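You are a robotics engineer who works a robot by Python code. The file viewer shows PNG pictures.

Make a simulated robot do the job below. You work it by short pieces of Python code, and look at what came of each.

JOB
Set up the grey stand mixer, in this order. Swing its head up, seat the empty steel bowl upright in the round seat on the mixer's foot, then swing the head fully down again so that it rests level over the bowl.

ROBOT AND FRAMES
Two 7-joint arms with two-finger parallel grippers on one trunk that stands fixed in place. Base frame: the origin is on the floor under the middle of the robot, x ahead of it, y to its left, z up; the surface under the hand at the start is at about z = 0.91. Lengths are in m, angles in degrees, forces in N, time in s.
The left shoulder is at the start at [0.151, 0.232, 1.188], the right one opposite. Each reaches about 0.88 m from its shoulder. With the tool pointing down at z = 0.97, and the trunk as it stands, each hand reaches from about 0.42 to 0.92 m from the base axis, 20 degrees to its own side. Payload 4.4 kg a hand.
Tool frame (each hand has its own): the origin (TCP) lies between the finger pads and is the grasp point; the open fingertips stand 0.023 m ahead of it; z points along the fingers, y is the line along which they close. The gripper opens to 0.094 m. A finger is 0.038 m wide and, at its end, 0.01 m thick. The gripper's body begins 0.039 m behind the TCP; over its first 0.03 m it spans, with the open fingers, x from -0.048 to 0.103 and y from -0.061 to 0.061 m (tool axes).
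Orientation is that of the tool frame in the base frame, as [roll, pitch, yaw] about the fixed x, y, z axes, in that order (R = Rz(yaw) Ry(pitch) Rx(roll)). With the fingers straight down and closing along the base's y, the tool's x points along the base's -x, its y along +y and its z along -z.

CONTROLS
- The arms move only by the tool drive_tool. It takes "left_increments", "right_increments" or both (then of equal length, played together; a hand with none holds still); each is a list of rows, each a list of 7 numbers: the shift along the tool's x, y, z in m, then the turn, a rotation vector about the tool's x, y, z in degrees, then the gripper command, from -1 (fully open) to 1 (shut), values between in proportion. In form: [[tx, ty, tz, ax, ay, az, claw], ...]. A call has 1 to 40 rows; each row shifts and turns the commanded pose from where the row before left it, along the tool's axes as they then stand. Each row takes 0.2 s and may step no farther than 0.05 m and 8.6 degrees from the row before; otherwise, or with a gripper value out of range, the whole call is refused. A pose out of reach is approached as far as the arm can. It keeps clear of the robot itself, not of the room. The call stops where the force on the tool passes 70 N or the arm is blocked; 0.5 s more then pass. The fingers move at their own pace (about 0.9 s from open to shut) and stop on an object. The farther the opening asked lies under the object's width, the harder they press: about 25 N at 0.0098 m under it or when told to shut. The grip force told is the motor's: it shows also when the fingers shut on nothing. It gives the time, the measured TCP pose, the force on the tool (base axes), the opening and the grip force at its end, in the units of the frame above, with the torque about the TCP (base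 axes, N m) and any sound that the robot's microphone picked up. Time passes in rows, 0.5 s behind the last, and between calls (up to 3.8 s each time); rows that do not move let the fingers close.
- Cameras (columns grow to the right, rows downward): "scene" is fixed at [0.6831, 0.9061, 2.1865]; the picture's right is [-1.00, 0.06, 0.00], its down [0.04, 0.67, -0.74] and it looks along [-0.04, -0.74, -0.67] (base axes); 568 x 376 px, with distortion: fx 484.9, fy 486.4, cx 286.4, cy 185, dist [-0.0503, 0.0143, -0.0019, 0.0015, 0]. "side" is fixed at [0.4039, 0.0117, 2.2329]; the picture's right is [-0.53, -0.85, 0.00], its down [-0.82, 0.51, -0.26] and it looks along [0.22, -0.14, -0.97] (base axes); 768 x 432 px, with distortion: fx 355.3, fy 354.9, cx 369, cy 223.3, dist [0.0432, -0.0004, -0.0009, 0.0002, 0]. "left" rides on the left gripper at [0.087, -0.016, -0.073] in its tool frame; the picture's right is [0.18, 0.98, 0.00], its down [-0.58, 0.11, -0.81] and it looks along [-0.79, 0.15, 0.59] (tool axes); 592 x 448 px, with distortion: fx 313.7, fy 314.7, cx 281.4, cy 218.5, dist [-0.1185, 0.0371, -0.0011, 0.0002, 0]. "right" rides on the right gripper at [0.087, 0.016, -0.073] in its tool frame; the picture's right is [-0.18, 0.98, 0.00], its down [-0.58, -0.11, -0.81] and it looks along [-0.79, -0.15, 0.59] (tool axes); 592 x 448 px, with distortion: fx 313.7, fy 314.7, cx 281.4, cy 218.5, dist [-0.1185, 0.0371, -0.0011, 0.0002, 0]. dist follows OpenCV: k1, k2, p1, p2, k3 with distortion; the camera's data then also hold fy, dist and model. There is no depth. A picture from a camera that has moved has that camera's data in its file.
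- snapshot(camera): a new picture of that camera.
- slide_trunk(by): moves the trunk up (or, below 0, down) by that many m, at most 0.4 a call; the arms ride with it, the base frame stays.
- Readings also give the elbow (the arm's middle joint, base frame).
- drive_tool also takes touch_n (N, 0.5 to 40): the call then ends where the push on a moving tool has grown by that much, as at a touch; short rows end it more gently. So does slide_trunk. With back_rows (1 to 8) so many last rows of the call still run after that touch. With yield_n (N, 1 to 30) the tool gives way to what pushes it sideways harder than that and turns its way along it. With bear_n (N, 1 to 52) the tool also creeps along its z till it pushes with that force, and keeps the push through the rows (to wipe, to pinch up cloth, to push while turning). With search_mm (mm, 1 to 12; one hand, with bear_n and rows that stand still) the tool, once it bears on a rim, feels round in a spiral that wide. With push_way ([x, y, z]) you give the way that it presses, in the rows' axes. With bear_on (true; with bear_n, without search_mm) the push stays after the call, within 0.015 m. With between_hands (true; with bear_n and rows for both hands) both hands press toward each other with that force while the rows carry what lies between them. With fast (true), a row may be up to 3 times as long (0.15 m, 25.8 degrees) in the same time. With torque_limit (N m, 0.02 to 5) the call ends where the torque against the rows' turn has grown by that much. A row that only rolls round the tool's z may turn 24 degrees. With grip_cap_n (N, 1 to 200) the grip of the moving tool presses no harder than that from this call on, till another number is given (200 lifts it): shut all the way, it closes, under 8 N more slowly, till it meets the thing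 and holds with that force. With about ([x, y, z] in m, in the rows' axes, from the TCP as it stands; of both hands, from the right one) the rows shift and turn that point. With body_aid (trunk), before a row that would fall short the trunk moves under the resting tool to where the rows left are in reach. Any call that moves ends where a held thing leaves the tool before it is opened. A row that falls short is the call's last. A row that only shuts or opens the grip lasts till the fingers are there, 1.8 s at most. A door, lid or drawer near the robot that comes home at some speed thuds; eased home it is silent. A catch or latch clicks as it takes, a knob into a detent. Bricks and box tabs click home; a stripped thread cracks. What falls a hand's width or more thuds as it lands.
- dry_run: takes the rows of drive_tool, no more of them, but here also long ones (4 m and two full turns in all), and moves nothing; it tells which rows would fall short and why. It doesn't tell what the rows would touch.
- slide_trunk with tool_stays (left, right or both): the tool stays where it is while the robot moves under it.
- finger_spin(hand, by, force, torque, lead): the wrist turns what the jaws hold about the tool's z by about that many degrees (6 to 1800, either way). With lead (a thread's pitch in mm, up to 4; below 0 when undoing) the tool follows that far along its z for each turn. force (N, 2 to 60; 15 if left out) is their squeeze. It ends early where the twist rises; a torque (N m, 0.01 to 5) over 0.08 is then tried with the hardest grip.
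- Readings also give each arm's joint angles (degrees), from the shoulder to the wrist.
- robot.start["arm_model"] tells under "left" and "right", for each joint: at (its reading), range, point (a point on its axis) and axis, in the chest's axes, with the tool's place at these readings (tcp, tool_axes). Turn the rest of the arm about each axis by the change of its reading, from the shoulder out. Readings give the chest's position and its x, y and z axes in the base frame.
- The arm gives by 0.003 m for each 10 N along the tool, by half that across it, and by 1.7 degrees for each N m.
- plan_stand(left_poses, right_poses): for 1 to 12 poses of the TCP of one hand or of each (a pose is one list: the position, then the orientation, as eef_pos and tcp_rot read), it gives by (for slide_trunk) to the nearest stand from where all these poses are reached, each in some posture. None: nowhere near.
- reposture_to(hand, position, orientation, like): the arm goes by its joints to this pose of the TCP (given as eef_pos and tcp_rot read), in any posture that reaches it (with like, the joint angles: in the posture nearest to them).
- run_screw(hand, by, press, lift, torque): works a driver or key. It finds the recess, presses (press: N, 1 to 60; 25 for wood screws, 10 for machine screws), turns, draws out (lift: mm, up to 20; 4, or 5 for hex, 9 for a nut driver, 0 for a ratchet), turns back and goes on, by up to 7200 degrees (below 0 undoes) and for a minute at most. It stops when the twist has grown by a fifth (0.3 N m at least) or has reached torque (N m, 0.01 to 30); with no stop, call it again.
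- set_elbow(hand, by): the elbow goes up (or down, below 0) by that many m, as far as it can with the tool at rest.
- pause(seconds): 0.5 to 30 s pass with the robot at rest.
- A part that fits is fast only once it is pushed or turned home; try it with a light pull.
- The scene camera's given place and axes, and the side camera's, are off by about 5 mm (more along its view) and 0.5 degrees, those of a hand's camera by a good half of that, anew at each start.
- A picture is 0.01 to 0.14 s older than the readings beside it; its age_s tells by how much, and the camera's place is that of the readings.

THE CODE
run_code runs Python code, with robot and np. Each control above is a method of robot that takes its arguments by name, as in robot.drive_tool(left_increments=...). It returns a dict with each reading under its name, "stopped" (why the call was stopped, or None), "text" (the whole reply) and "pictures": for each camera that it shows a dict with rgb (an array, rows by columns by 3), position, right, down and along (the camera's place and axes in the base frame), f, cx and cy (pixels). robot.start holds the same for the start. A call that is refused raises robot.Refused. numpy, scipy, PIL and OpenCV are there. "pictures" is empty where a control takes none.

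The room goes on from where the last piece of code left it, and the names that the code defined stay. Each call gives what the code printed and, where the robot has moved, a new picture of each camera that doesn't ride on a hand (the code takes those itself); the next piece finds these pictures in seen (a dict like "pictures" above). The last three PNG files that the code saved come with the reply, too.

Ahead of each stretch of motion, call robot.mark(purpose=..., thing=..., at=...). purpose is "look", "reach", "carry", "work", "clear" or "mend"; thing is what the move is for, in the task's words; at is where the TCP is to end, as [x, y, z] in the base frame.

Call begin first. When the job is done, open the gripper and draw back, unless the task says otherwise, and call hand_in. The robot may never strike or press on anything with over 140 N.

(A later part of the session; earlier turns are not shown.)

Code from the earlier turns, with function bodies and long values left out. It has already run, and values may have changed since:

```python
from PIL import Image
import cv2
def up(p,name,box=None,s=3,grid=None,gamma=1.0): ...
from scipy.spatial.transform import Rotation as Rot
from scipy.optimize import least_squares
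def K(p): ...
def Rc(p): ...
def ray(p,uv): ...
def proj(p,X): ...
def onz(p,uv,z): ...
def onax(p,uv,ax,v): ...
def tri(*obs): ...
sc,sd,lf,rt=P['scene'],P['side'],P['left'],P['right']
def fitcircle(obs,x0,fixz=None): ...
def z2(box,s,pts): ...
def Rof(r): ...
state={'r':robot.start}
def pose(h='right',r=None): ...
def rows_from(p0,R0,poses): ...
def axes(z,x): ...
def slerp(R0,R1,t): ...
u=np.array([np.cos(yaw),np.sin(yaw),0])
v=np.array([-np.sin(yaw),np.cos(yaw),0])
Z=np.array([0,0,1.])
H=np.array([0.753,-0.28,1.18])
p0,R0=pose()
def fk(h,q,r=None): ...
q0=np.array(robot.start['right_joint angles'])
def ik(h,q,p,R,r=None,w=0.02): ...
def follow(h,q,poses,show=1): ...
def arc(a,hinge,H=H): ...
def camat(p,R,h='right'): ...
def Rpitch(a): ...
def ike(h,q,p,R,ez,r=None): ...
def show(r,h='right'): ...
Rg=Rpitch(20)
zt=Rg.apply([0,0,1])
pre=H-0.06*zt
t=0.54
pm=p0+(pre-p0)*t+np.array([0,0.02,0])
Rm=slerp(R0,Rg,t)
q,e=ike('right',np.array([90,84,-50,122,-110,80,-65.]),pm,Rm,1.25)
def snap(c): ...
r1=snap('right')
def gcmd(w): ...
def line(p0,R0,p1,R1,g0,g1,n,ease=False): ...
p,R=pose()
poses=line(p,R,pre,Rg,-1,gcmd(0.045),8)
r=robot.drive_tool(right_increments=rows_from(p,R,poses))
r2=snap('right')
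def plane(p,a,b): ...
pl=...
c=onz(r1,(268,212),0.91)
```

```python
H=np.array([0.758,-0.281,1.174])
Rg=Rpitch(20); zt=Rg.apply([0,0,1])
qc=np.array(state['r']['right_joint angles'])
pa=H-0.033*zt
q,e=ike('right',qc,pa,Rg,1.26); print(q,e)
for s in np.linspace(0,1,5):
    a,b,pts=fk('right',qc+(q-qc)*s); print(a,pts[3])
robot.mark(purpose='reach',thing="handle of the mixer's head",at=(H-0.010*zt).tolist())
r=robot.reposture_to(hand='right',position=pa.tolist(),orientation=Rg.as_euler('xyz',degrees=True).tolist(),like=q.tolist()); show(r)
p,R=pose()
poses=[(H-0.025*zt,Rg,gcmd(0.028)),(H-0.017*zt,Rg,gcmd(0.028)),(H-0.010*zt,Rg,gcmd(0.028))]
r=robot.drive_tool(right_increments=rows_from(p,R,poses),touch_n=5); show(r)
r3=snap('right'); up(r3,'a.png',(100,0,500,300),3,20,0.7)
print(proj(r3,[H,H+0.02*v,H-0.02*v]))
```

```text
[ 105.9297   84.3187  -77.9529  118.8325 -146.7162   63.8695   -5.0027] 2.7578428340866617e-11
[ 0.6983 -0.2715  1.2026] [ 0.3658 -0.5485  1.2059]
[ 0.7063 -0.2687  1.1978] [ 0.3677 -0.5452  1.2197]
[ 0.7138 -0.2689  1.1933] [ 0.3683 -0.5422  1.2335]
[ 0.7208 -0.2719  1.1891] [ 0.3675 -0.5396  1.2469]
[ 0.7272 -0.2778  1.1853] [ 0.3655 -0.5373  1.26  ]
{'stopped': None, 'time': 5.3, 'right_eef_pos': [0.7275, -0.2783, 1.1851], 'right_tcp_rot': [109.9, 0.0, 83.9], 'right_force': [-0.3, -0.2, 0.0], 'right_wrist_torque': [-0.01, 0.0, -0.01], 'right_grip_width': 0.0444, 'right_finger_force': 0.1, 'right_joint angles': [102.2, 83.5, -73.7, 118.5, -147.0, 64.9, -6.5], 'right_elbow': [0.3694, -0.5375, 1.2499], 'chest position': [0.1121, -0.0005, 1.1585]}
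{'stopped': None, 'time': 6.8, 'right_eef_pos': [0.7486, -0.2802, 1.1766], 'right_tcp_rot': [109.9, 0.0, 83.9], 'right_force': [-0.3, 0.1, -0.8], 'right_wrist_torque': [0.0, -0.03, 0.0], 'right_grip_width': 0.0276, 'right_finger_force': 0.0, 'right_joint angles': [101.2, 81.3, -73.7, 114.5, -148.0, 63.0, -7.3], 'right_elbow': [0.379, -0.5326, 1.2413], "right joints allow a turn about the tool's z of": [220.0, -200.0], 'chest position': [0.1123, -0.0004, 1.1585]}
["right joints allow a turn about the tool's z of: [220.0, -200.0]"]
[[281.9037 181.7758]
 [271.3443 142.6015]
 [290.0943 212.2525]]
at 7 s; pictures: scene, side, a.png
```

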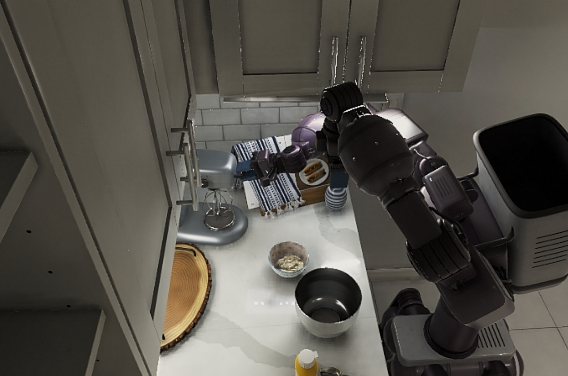

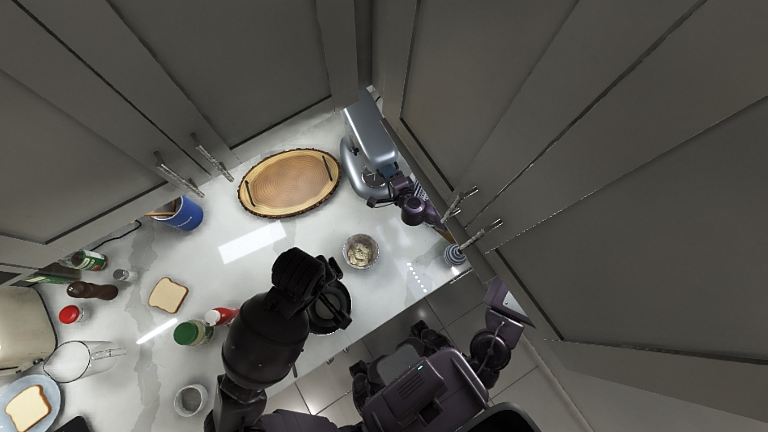

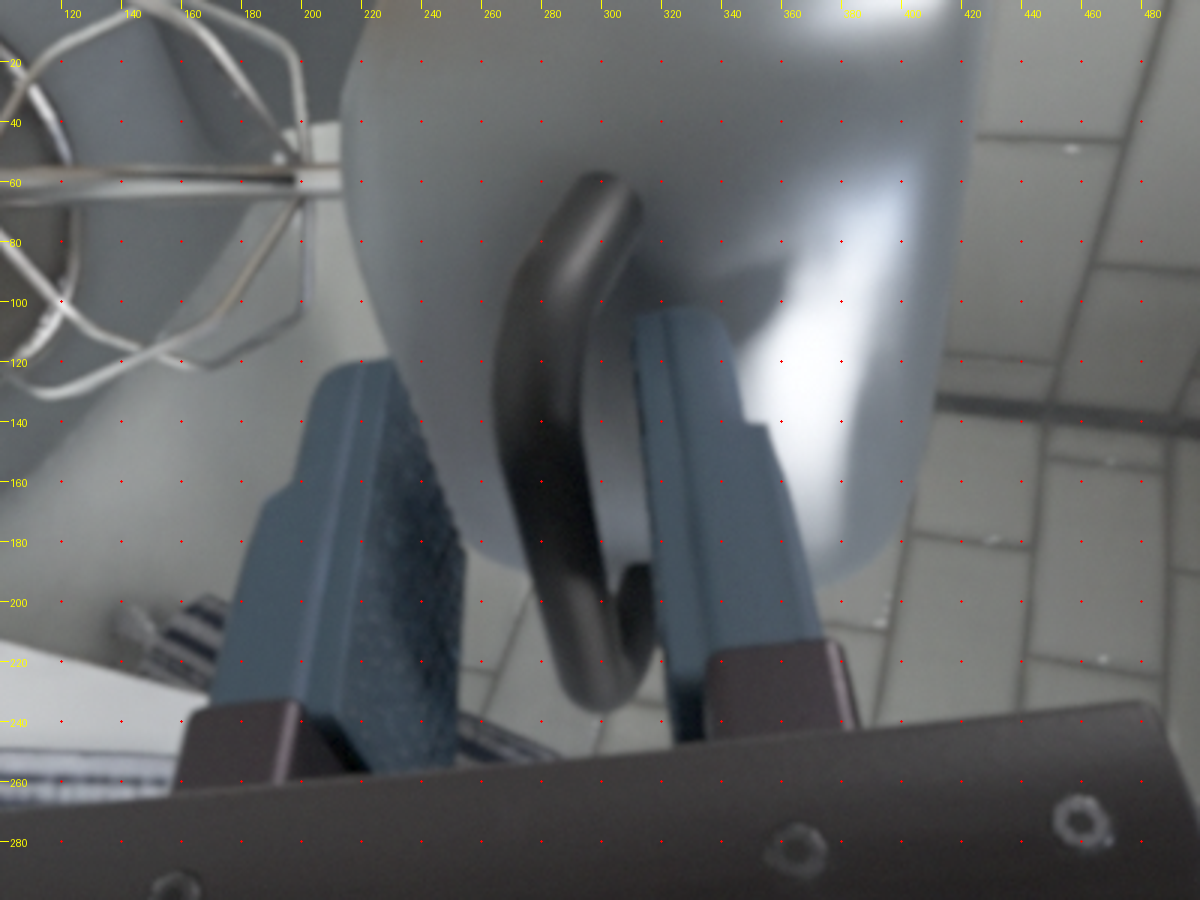

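```python
p,R=pose()
yt=Rg.apply([0,1,0])
pg=p+0.002*yt
robot.mark(purpose='reach',thing="handle of the mixer's head",at=pg.tolist())
r=robot.drive_tool(right_increments=rows_from(p,R,[(pg,Rg,1),(pg,Rg,1),(pg,Rg,1)])); show(r)
g0=snap('right')
p,R=pose()
H=p+0.010*zt; print(H)
hinge=H+0.275*u-0.05*Z
def arc(a,hinge): return hinge+Rot.from_rotvec(v*np.radians(a)).apply(H-hinge)
def hpose(a,hinge,pit=None,g=1):
    pit=20*(1-a/50) if pit is None else pit
    Rr=Rpitch(pit); return (arc(a,hinge)-0.010*Rr.apply([0,0,1]),Rr,g)
log=[]
if 0.004<r['right_grip_width']<0.014:
    poses=[hpose(a,hinge) for a in np.arange(1,13,1.0)]
    robot.mark(purpose='work',thing="mixer's head, swing up",at=poses[-1][0].tolist())
    r=robot.drive_tool(right_increments=rows_from(p,R,poses),touch_n=25); show(r)
    g1=snap('right'); up(g1,'a.png',None,2,20,0.7); log.append((r,g1,snap('scene'),snap('side'),snap('left')))
    up(log[-1][2],'b.png',(165,100,305,255),7,10,0.7)
```

```text
{'stopped': None, 'time': 7.7, 'right_eef_pos': [0.7501, -0.2795, 1.1803], 'right_tcp_rot': [110.3, -0.3, 84.1], 'right_force': [1.5, -0.6, 3.1], 'right_mean force': [0.72, -0.26, 1.73], 'right_wrist_torque': [0.12, -0.09, -0.19], 'right_grip_width': 0.0098, 'right_finger_force': 24.3, 'right_joint angles': [101.4, 81.4, -73.5, 114.2, -147.0, 62.7, -7.8], 'right_elbow': [0.3772, -0.534, 1.2447], "right joints allow a turn about the tool's z of": [230.0, -200.0], 'chest position': [0.112, -0.0003, 1.1586]}
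["right joints allow a turn about the tool's z of: [230.0, -200.0]"]
[ 0.7594 -0.2805  1.1769]
{'stopped': None, 'time': 10.6, 'right_eef_pos': [0.7617, -0.2819, 1.2364], 'right_tcp_rot': [105.7, -0.3, 83.9], 'right_force': [-5.7, 0.8, -11.4], 'right_wrist_torque': [0.25, 0.12, 0.02], 'right_grip_width': 0.0098, 'right_finger_force': 24.9, 'right_joint angles': [105.9, 81.1, -72.5, 110.8, -146.2, 62.1, -10.5], 'right_elbow': [0.3781, -0.5271, 1.2625], "right joints allow a turn about the tool's z of": [230.0, -200.0], 'chest position': [0.1115, 0.0001, 1.1585]}
["right joints allow a turn about the tool's z of: [230.0, -200.0]"]
at 11 s; pictures: scene, side, a.png, b.png
```

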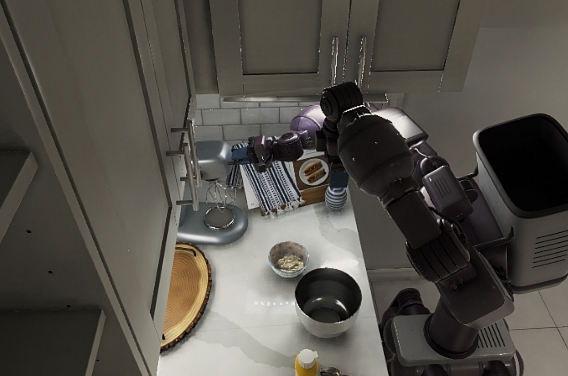

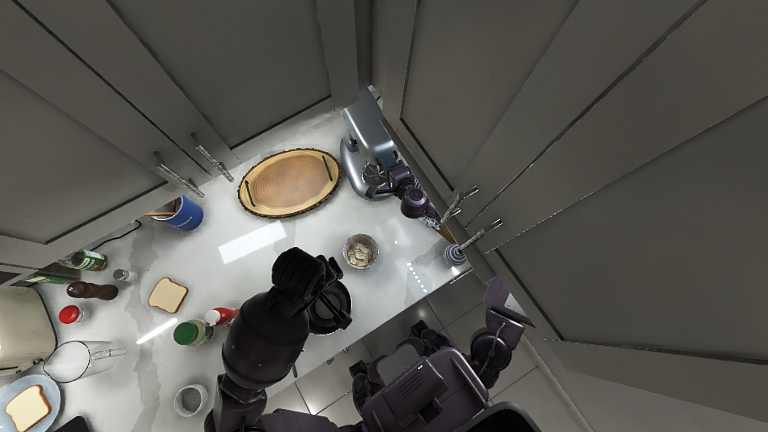

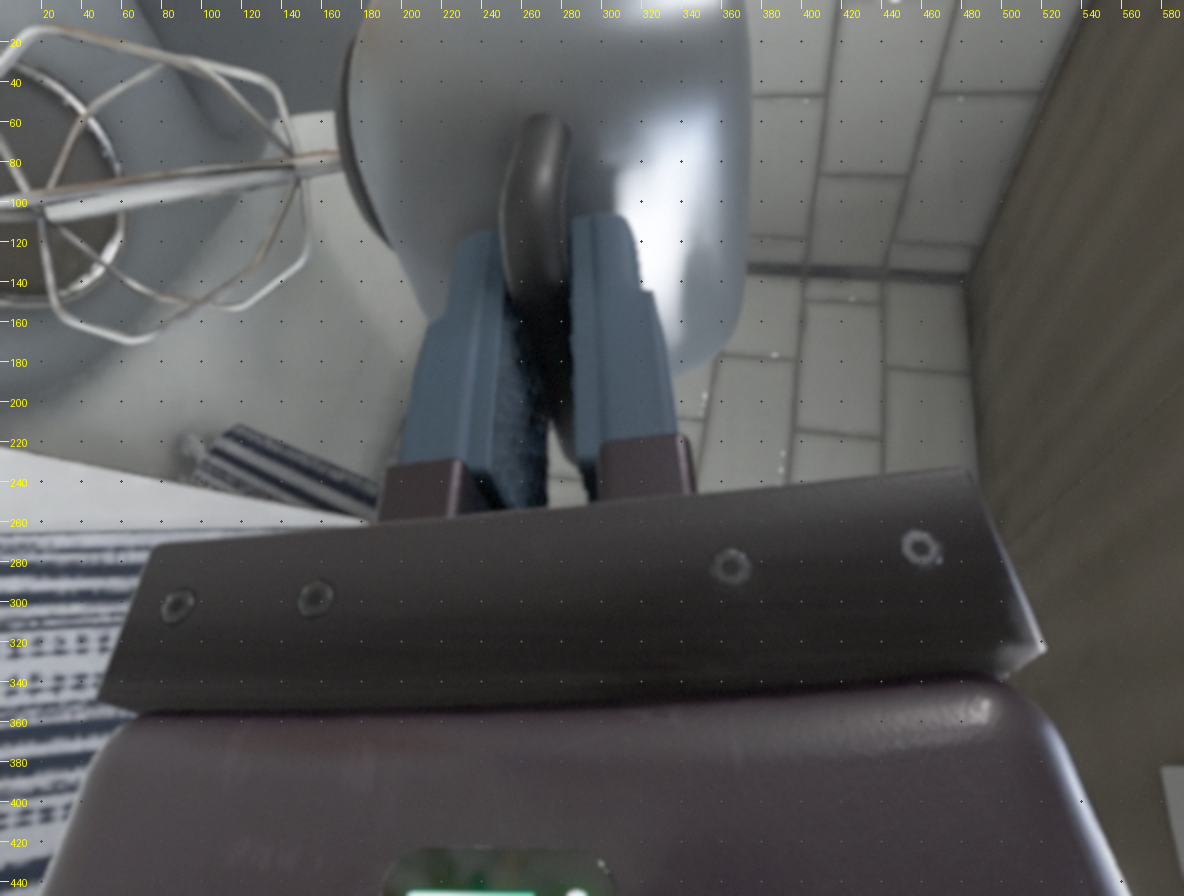

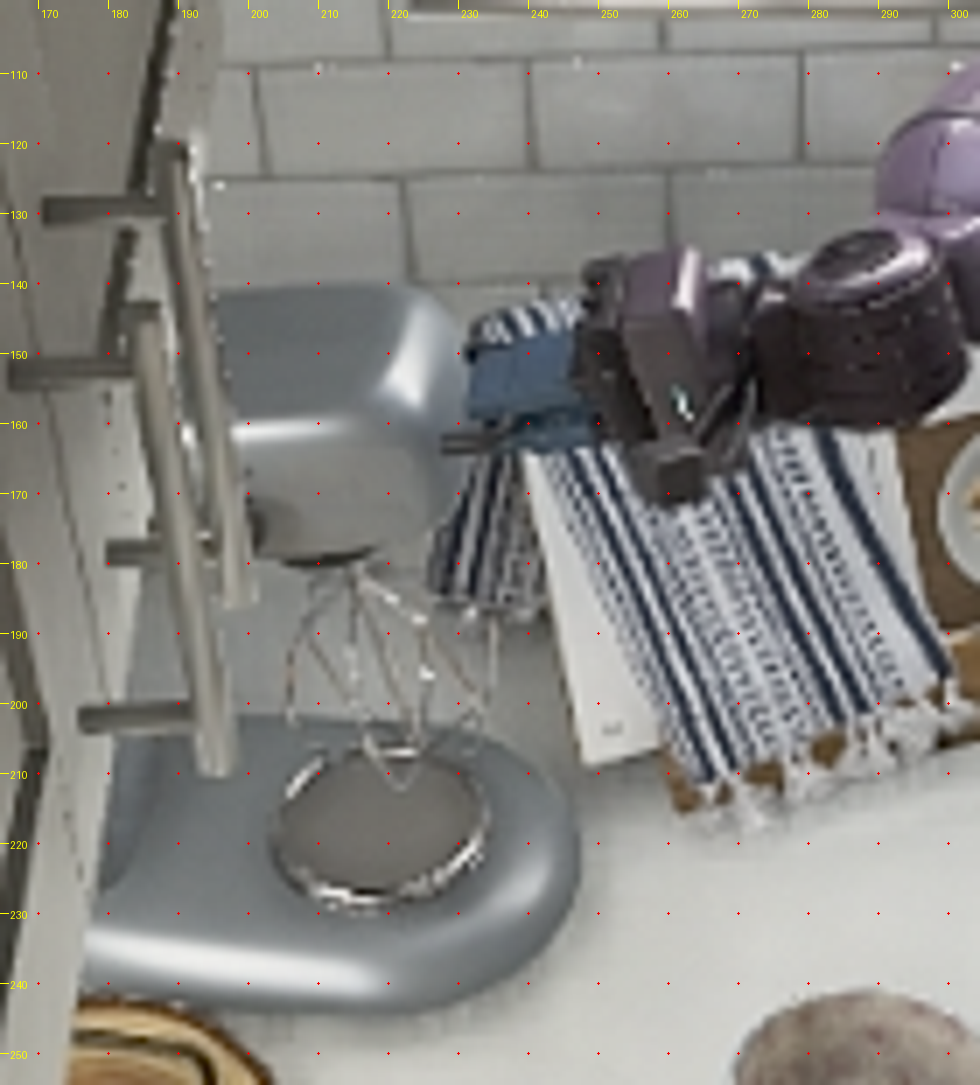

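```python
def shift(a,b,box):
    A=cv2.cvtColor(a['rgb'],cv2.COLOR_RGB2GRAY).astype(np.float32)[box[1]:box[3],box[0]:box[2]]
    B=cv2.cvtColor(b['rgb'],cv2.COLOR_RGB2GRAY).astype(np.float32)[box[1]:box[3],box[0]:box[2]]
    w=np.eye(2,3,dtype=np.float32)
    try: c,w=cv2.findTransformECC(A,B,w,cv2.MOTION_TRANSLATION,(3,100,1e-6),None,1)
    except Exception as e: return None
    return w[:,2],round(c,3)
s1=log[-1][2]; d1=log[-1][3]; l1=log[-1][4]
print('foot sc',shift(sc,s1,(205,228,252,248)),'foot sd',shift(sd,d1,(345,186,385,204)),'tray',shift(sc,s1,(178,246,215,300)))
def onplane(p,uv,pt,n):
    o,d=ray(p,uv); return o+d*((pt-o)@n)/(d@n)
for nm,a,b in(('top',(199,61),(146,85)),):
    print(nm,onplane(r3,a,H,v),onplane(g1,b,H,v))
up(g0,'a.png',(0,0,400,220),3,20,0.7); up(g1,'b.png',(0,0,400,220),3,20,0.7); up(l1,'c.png',(0,20,160,250),5,10,0.7)
```

```text
foot sc (array([ 0.6891, -0.258 ], dtype=float32), 0.944) foot sd (array([0.2457, 0.137 ], dtype=float32), 0.818) tray (array([0.0391, 0.0453], dtype=float32), 0.988)
top [ 0.8487 -0.2899  1.0823] [ 0.8425 -0.2892  1.1221]
at 11 s; pictures: a.png, b.png, c.png
```

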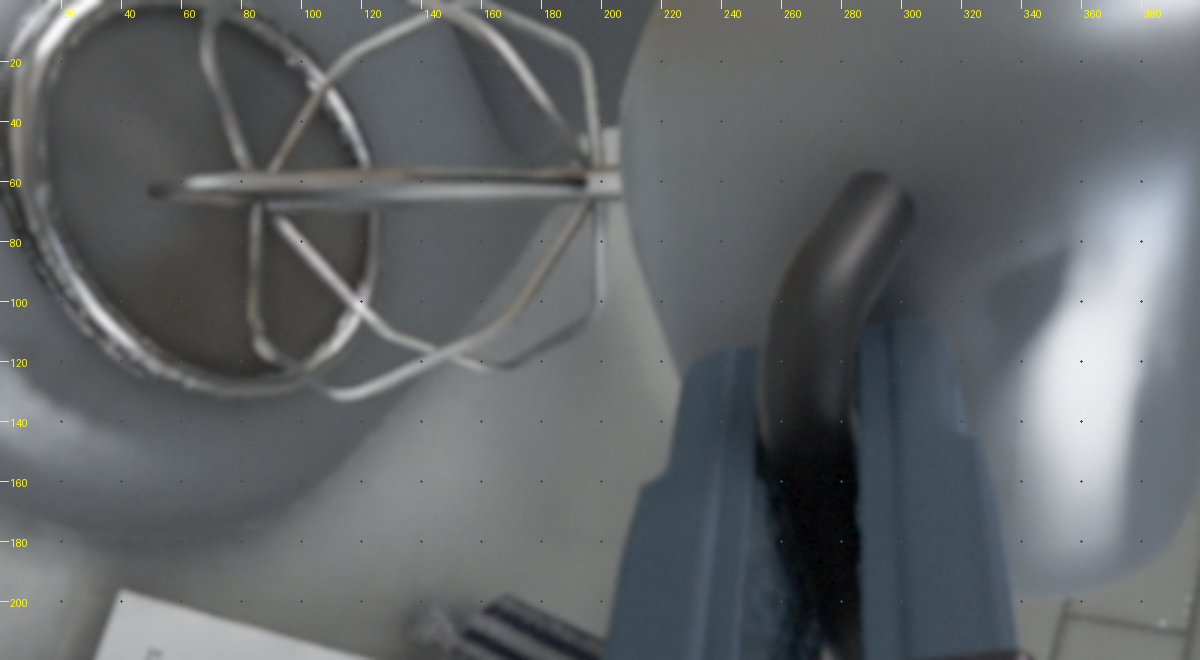

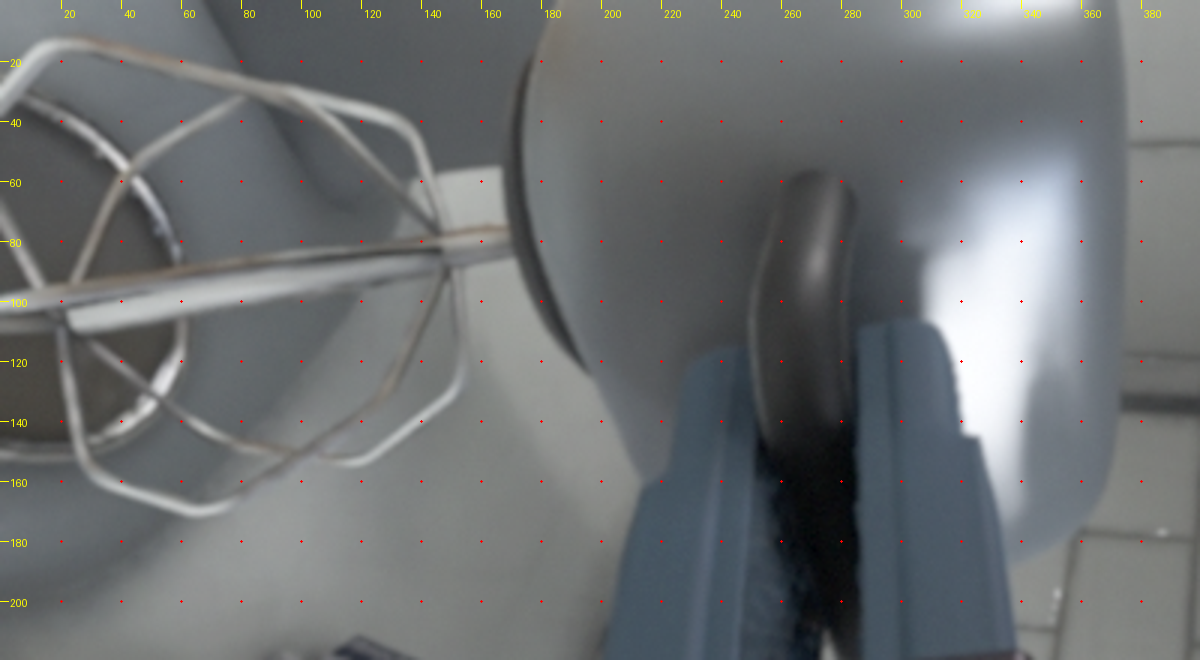

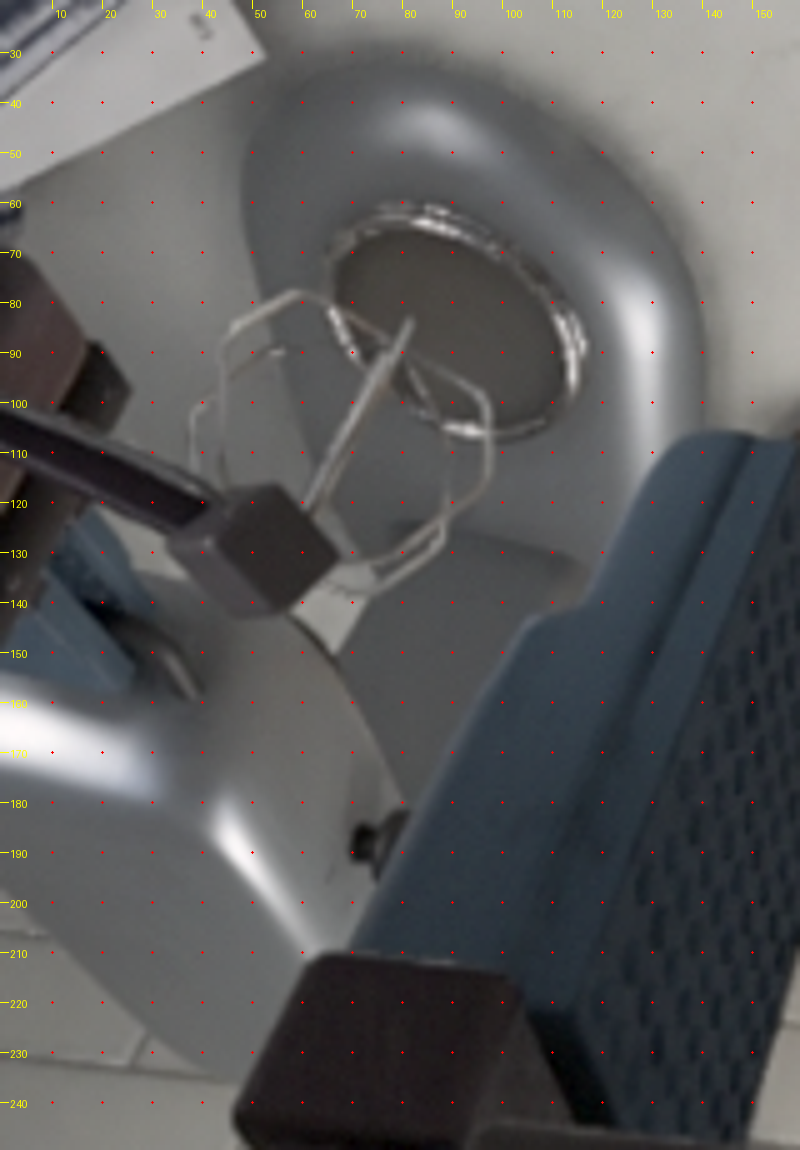

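```python
def bar(r):
    p,R=pose('right',r); return p+0.010*R.apply([0,0,1])
def uz(X): return np.array([(X-H)@u,X[2]-H[2]])
pairs=[(uz(H),uz(bar(log[0][0])),3)]
for a,b in(((197,61),(147,83)),((86,62),(20,103))):
    A=onplane(g0,a,H,v);B=onplane(g1,b,H,v);print(A,B);pairs.append((uz(A),uz(B),1))
def rot2(a): a=np.radians(a);return np.array([[np.cos(a),np.sin(a)],[-np.sin(a),np.cos(a)]])
s=least_squares(lambda x:np.concatenate([w*(x[:2]+rot2(x[2])@(A-x[:2])-B) for A,B,w in pairs]),[0.27,-0.05,12]);print(s.x,s.fun)
print(pairs)
```

```text
[ 0.8491 -0.2899  1.0823] [ 0.8448 -0.2895  1.1214]
[ 0.856  -0.2906  0.963 ] [ 0.8304 -0.2879  1.0038]
[ 0.3267 -0.0416 10.0354] [ 0.0007 -0.0016 -0.0013  0.0029 -0.0008  0.0019]
[(array([0., 0.]), array([0.012 , 0.0568]), 3), (array([ 0.0901, -0.0946]), array([ 0.0858, -0.0555]), 1), (array([ 0.0971, -0.2139]), array([ 0.0714, -0.1731]), 1)]
at 11 s; pictures: none, as the robot has not moved
```

```python
t0=tri((g0,(86,62)),(lf,(88,89)),(sc,(217,213)));t1=tri((g1,(20,103)),(l1,(78,89.5)),(s1,(221.5,207)));print(t0,t1,uz(t1[0])-uz(t0[0]))
k0=onplane(lf,(77.5,170),H+0.058*v,v);k1=onplane(l1,(71.5,188),H+0.058*v,v);print('knob',uz(k0),uz(k1)-uz(k0))
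k0=onplane(lf,(50,129),H+0.033*v,v);k1=onplane(l1,(38,158.5),H+0.033*v,v);print('root',uz(k0),uz(k1)-uz(k0))
up(d1,'a.png',(320,80,430,210),9,10,0.8)
print(log[0][0]['text'])
```

```text
(array([ 0.8507, -0.2875,  0.974 ]), [[2.3, 0.3], [-1.6, 1.6], [1.0, 1.6]]) (array([ 0.833 , -0.2902,  1.0024]), [[3.4, 0.0], [-0.7, 1.0], [0.9, 1.0]]) [-0.0173  0.0284]
knob [ 0.1111 -0.0015] [0.0101 0.0341]
root [ 0.0248 -0.0022] [0.015  0.0512]
time: 10.6
left_eef_pos: [0.5251, 0.0687, 1.4882]
left_tcp_rot: [-180.0, 0.0, 179.9]
left_force: [-0.1, 0.7, 0.4]
left_wrist_torque: [-0.03, 0.04, 0.0]
left_grip_width: 0.0939
left_finger_force: 0.0
left_joint angles: [159.9, 52.9, -89.6, 73.0, -42.1, 115.2, -117.8]
left_elbow: [0.3616, 0.3297, 1.4832]
right_eef_pos: [0.7617, -0.2819, 1.2364]
right_tcp_rot: [105.7, -0.3, 83.9]
right_force: [-5.7, 0.8, -11.4]
right_wrist_torque: [0.25, 0.12, 0.02]
right_grip_width: 0.0098
right_finger_force: 24.9
right_joint angles: [105.9, 81.1, -72.5, 110.8, -146.2, 62.1, -10.5]
right_elbow: [0.3781, -0.5271, 1.2625]
right joints allow a turn about the tool's z of: [230.0, -200.0]
trunk travel left (down, up): [-0.166, 0.222]
chest position: [0.1115, 0.0001, 1.1585]
chest axes: [[0.9488, 0.0001, -0.3157], [0.0, 1.0, 0.0003], [0.3157, -0.0003, 0.9488]]
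at 11 s; pictures: a.png
```

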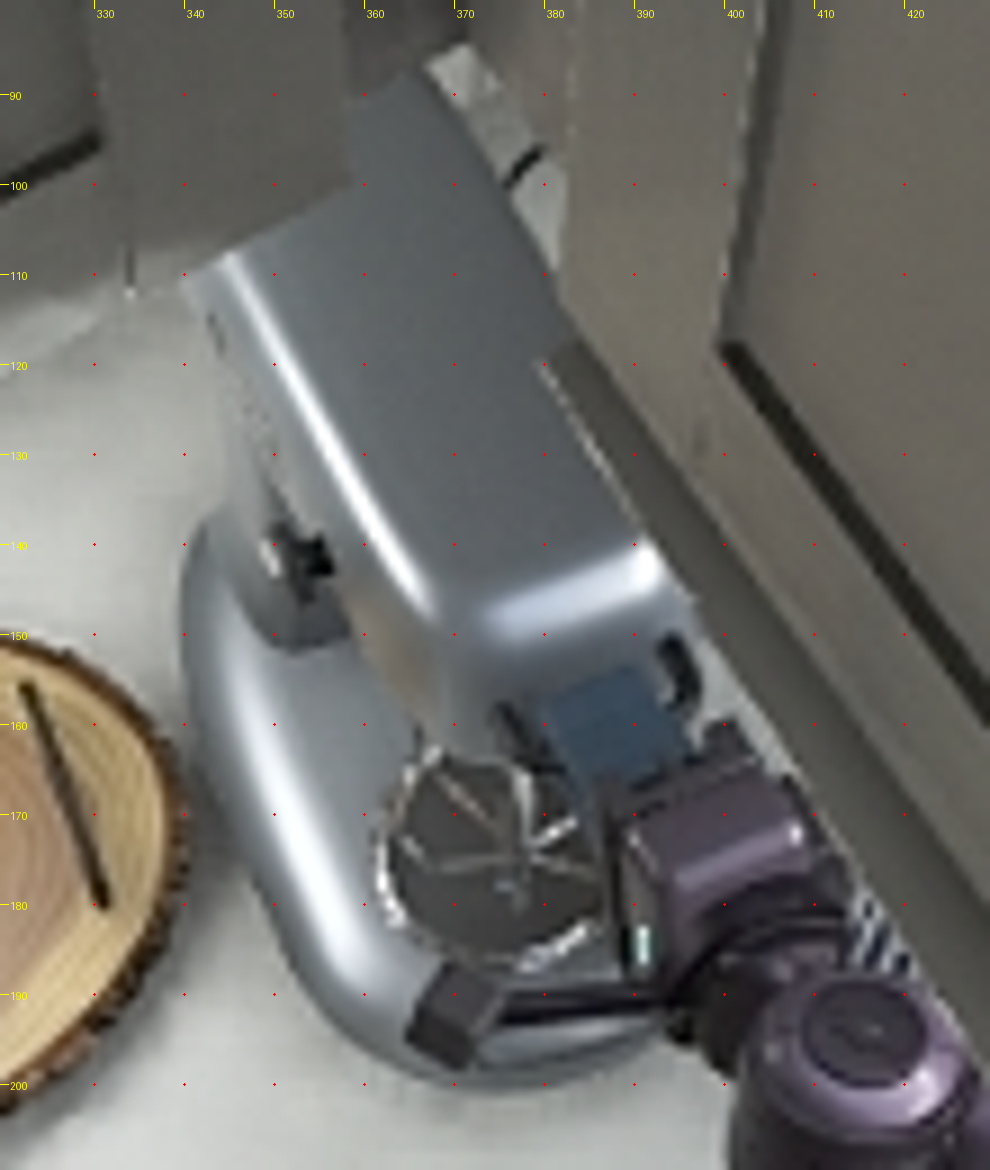

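```python
def swing(a0,a1,hinge,pit0,pit1,n,**kw):
    st=hpose(a0,hinge,pit0)
    poses=[hpose(a0+(a1-a0)*t,hinge,pit0+(pit1-pit0)*t) for t in np.arange(1,n+1)/n]
    robot.mark(purpose='work',thing="mixer's head, swing "+('up' if a1>a0 else 'down'),at=poses[-1][0].tolist())
    r=robot.drive_tool(right_increments=rows_from(st[0],st[1],poses),**kw); show(r)
    b=bar(r); rad=(b-hinge); rad-=v*(rad@v); L=np.linalg.norm(rad); rad/=L; tan=np.cross(v,rad); F=np.array(r['right_force'])
    h0=H-hinge
    print('bar',uz(b),'want',uz(arc(a1,hinge)),'angle',np.degrees(np.arccos(rad@h0/np.linalg.norm(h0))),'Frad',F@rad,'Ftan',F@tan,'Fv',F@v)
    log.append((r,snap('right'),snap('scene'),snap('side'),snap('left')))
    up(log[-1][1],'a.png',None,1.7,20,0.7); up(log[-1][2],'b.png',(165,80,325,255),6,10,0.7); up(log[-1][4],'c.png',(0,20,200,400),3,20,0.7)
    return r
hinge=H+0.29*u-0.04*Z
r=swing(11.3,28,hinge,15.2,8,18,touch_n=15)
```

```text
{'stopped': None, 'time': 14.7, 'right_eef_pos': [0.8005, -0.2858, 1.3114], 'right_tcp_rot': [98.2, -0.5, 83.6], 'right_force': [-6.4, -2.4, -9.7], 'right_wrist_torque': [0.32, 0.19, -0.23], 'right_grip_width': 0.0099, 'right_finger_force': 24.9, 'right_joint angles': [110.2, 77.5, -70.6, 100.5, -148.0, 58.3, -15.2], 'right_elbow': [0.3993, -0.5069, 1.2739], "right joints allow a turn about the tool's z of": [230.0, -200.0], 'chest position': [0.1117, -0.0002, 1.1581]}
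["right joints allow a turn about the tool's z of: [230.0, -200.0]"]
bar [0.0513 0.1331] want [0.0527 0.1315] angle 28.092609454748185 Frad -0.7443300804616959 Ftan -11.441933706033874 Fv -3.055834713796838
at 15 s; pictures: scene, side, a.png, b.png, c.png
```

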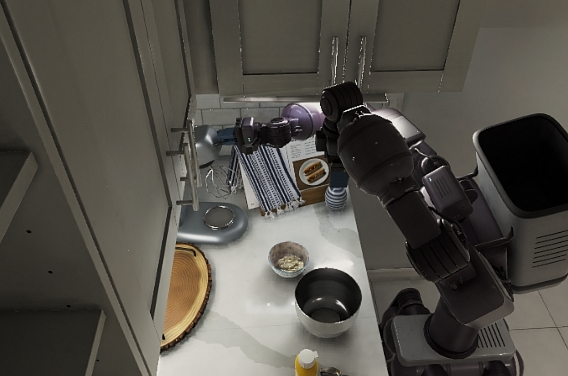

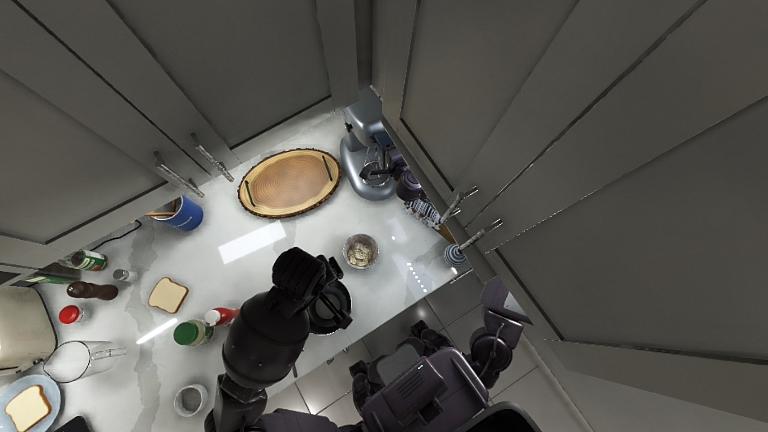

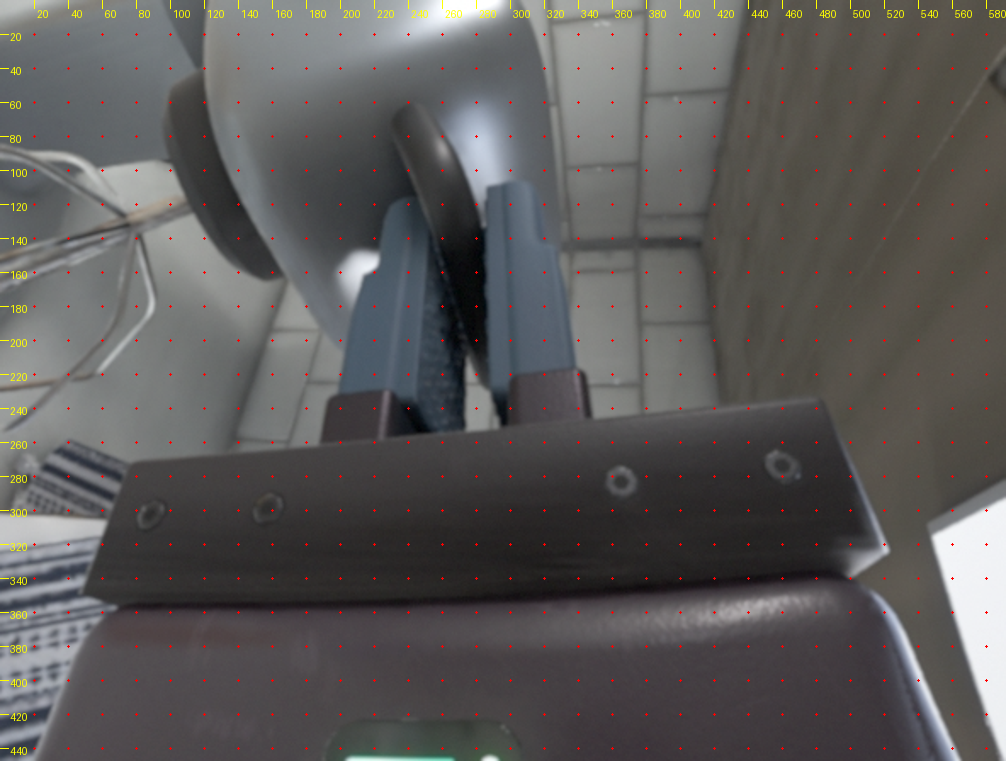

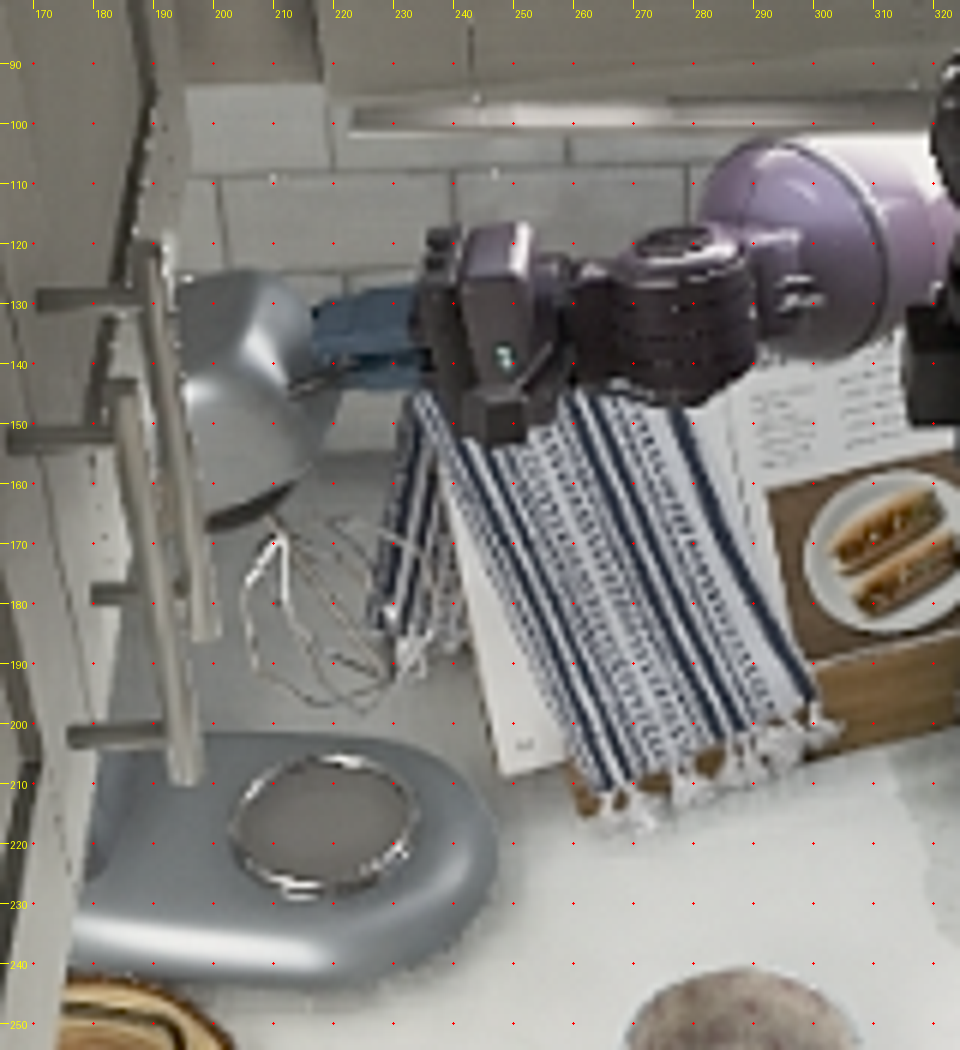

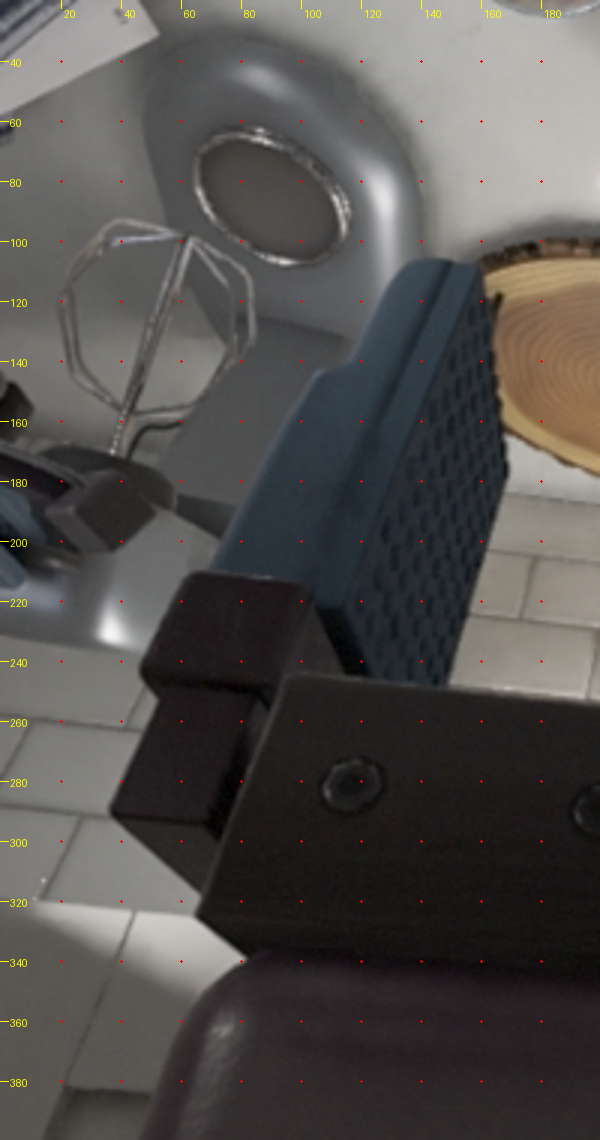

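```python
def cmp(i=-1):
    _,g,s,d,l=log[i]
    print('sc seat',shift(sc,s,(200,222,238,233)),'sc front',shift(sc,s,(215,232,250,248)),'sc rear',shift(sc,s,(178,228,200,241)))
    print('sd front',shift(sd,d,(345,180,365,200)),'sd rear',shift(sd,d,(336,135,347,165)))
    print('lf front',shift(lf,l,(55,28,145,72)),'lf paper',shift(lf,l,(20,15,55,45)))
cmp(0);cmp(1)
def tile(ps,box,s,name,gamma=0.7):
    ims=[cv2.resize((255*(p['rgb'][box[1]:box[3],box[0]:box[2]]/255.)**gamma).astype(np.uint8),None,fx=s,fy=s,interpolation=cv2.INTER_CUBIC) for p in ps]
    for im in ims:
        im[::10*s,::2]=[255,0,0]; im[::2,::10*s]=[255,0,0]
    Image.fromarray(np.hstack(ims)).save(name)
tile([sc,log[0][2],log[1][2]],(175,195,255,255),6,'a.png')
tile([sd,log[0][3],log[1][3]],(335,130,405,210),6,'b.png')
```

```text
sc seat (array([ 0.133 , -0.2591], dtype=float32), 0.769) sc front (array([ 0.6207, -0.2897], dtype=float32), 0.94) sc rear (array([-0.6836, -0.2071], dtype=float32), 0.994)
sd front (array([0.1032, 0.1744], dtype=float32), 0.971) sd rear (array([0.048, 0.11 ], dtype=float32), 0.995)
lf front (array([0.074 , 0.4279], dtype=float32), 0.976) lf paper (array([0.125, 0.008], dtype=float32), 0.994)
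sc seat (array([-0.1596, -0.9279], dtype=float32), 0.756) sc front (array([ 1.1744, -0.7596], dtype=float32), 0.949) sc rear (array([-0.1606, -0.4028], dtype=float32), 0.996)
sd front (array([0.1906, 0.019 ], dtype=float32), 0.975) sd rear (array([0.0541, 0.1021], dtype=float32), 0.985)
lf front (array([-0.1318,  1.2907], dtype=float32), 0.946) lf paper (array([0.0968, 0.1819], dtype=float32), 0.992)
at 15 s; pictures: a.png, b.png
```

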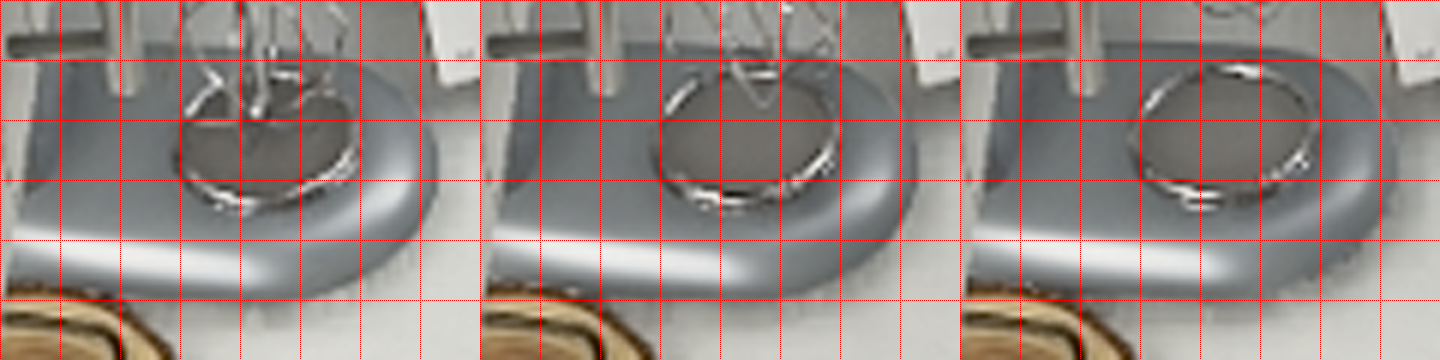

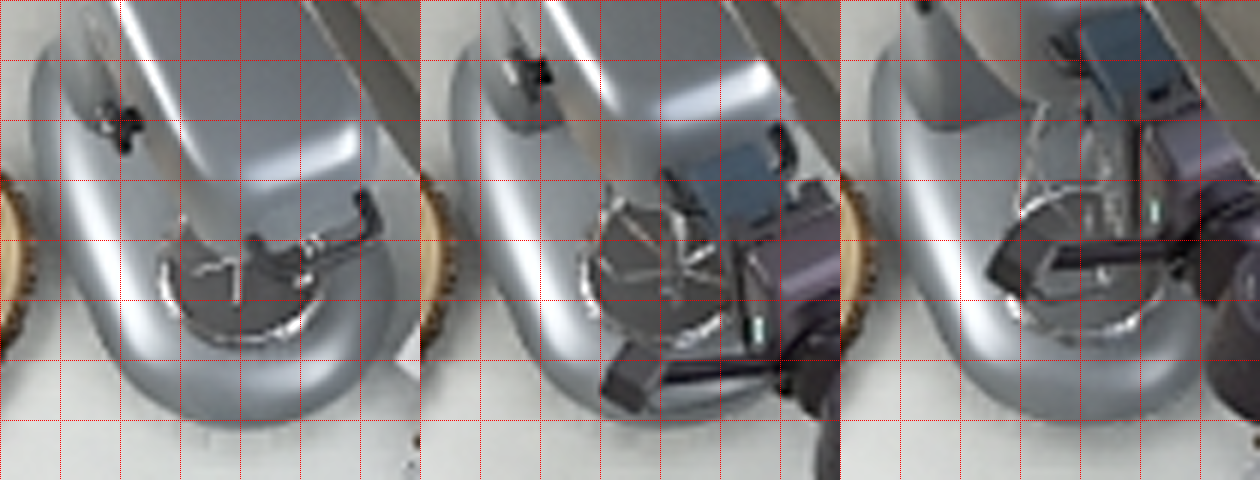

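```python
_,g2,s2,d2,l2=log[1]
tp=tri((s2,(229.5,192.5)),(l2,(61.5,98.5)));tt=tri((s2,(211,168.5)),(l2,(42,155.5)),(g2,(78,131)));print(tp,tt,uz(tp[0]),uz(tt[0]))
Hm=H-0.005*v
for nm,c0,a,c1,b,off in(('tip l',lf,(88,89),l2,(61.5,98.5),-0.005),('tip s',sc,(217.5,215),s2,(229.5,192.5),0),('top s',sc,(214.8,190.5),s2,(211,168.5),0),('top g',g0,(197,61),g2,(78,131),0),('root s',sc,(234.3,175.5),s2,(213.3,144.7),0.033)):
    A=uz(onplane(c0,a,H+off*v,v));B=uz(onplane(c1,b,H+off*v,v));print(nm,A,B)
print(uz(onplane(l2,(42,155.5),Hm,v)))
up(l2,'a.png',(0,20,160,250),5,10,0.7);up(d2,'b.png',(320,70,430,210),8,10,0.7)
```

```text
(array([ 0.8006, -0.2777,  1.0825]), [[0.3, 0.7], [-1.1, 0.9]]) (array([ 0.8536, -0.2904,  1.1778]), [[0.1, 1.0], [-1.7, 1.9], [-2.4, 2.0]]) [ 0.0407 -0.0944] [0.0947 0.0009]
tip l [ 0.1041 -0.2262] [ 0.058  -0.1187]
tip s [ 0.0941 -0.2078] [ 0.0429 -0.098 ]
top s [ 0.0918 -0.0909] [0.0945 0.0049]
top g [ 0.0901 -0.0946] [0.0964 0.0017]
root s [0.015  0.0072] [0.0694 0.1267]
[ 0.1032 -0.0114]
at 15 s; pictures: a.png, b.png
```

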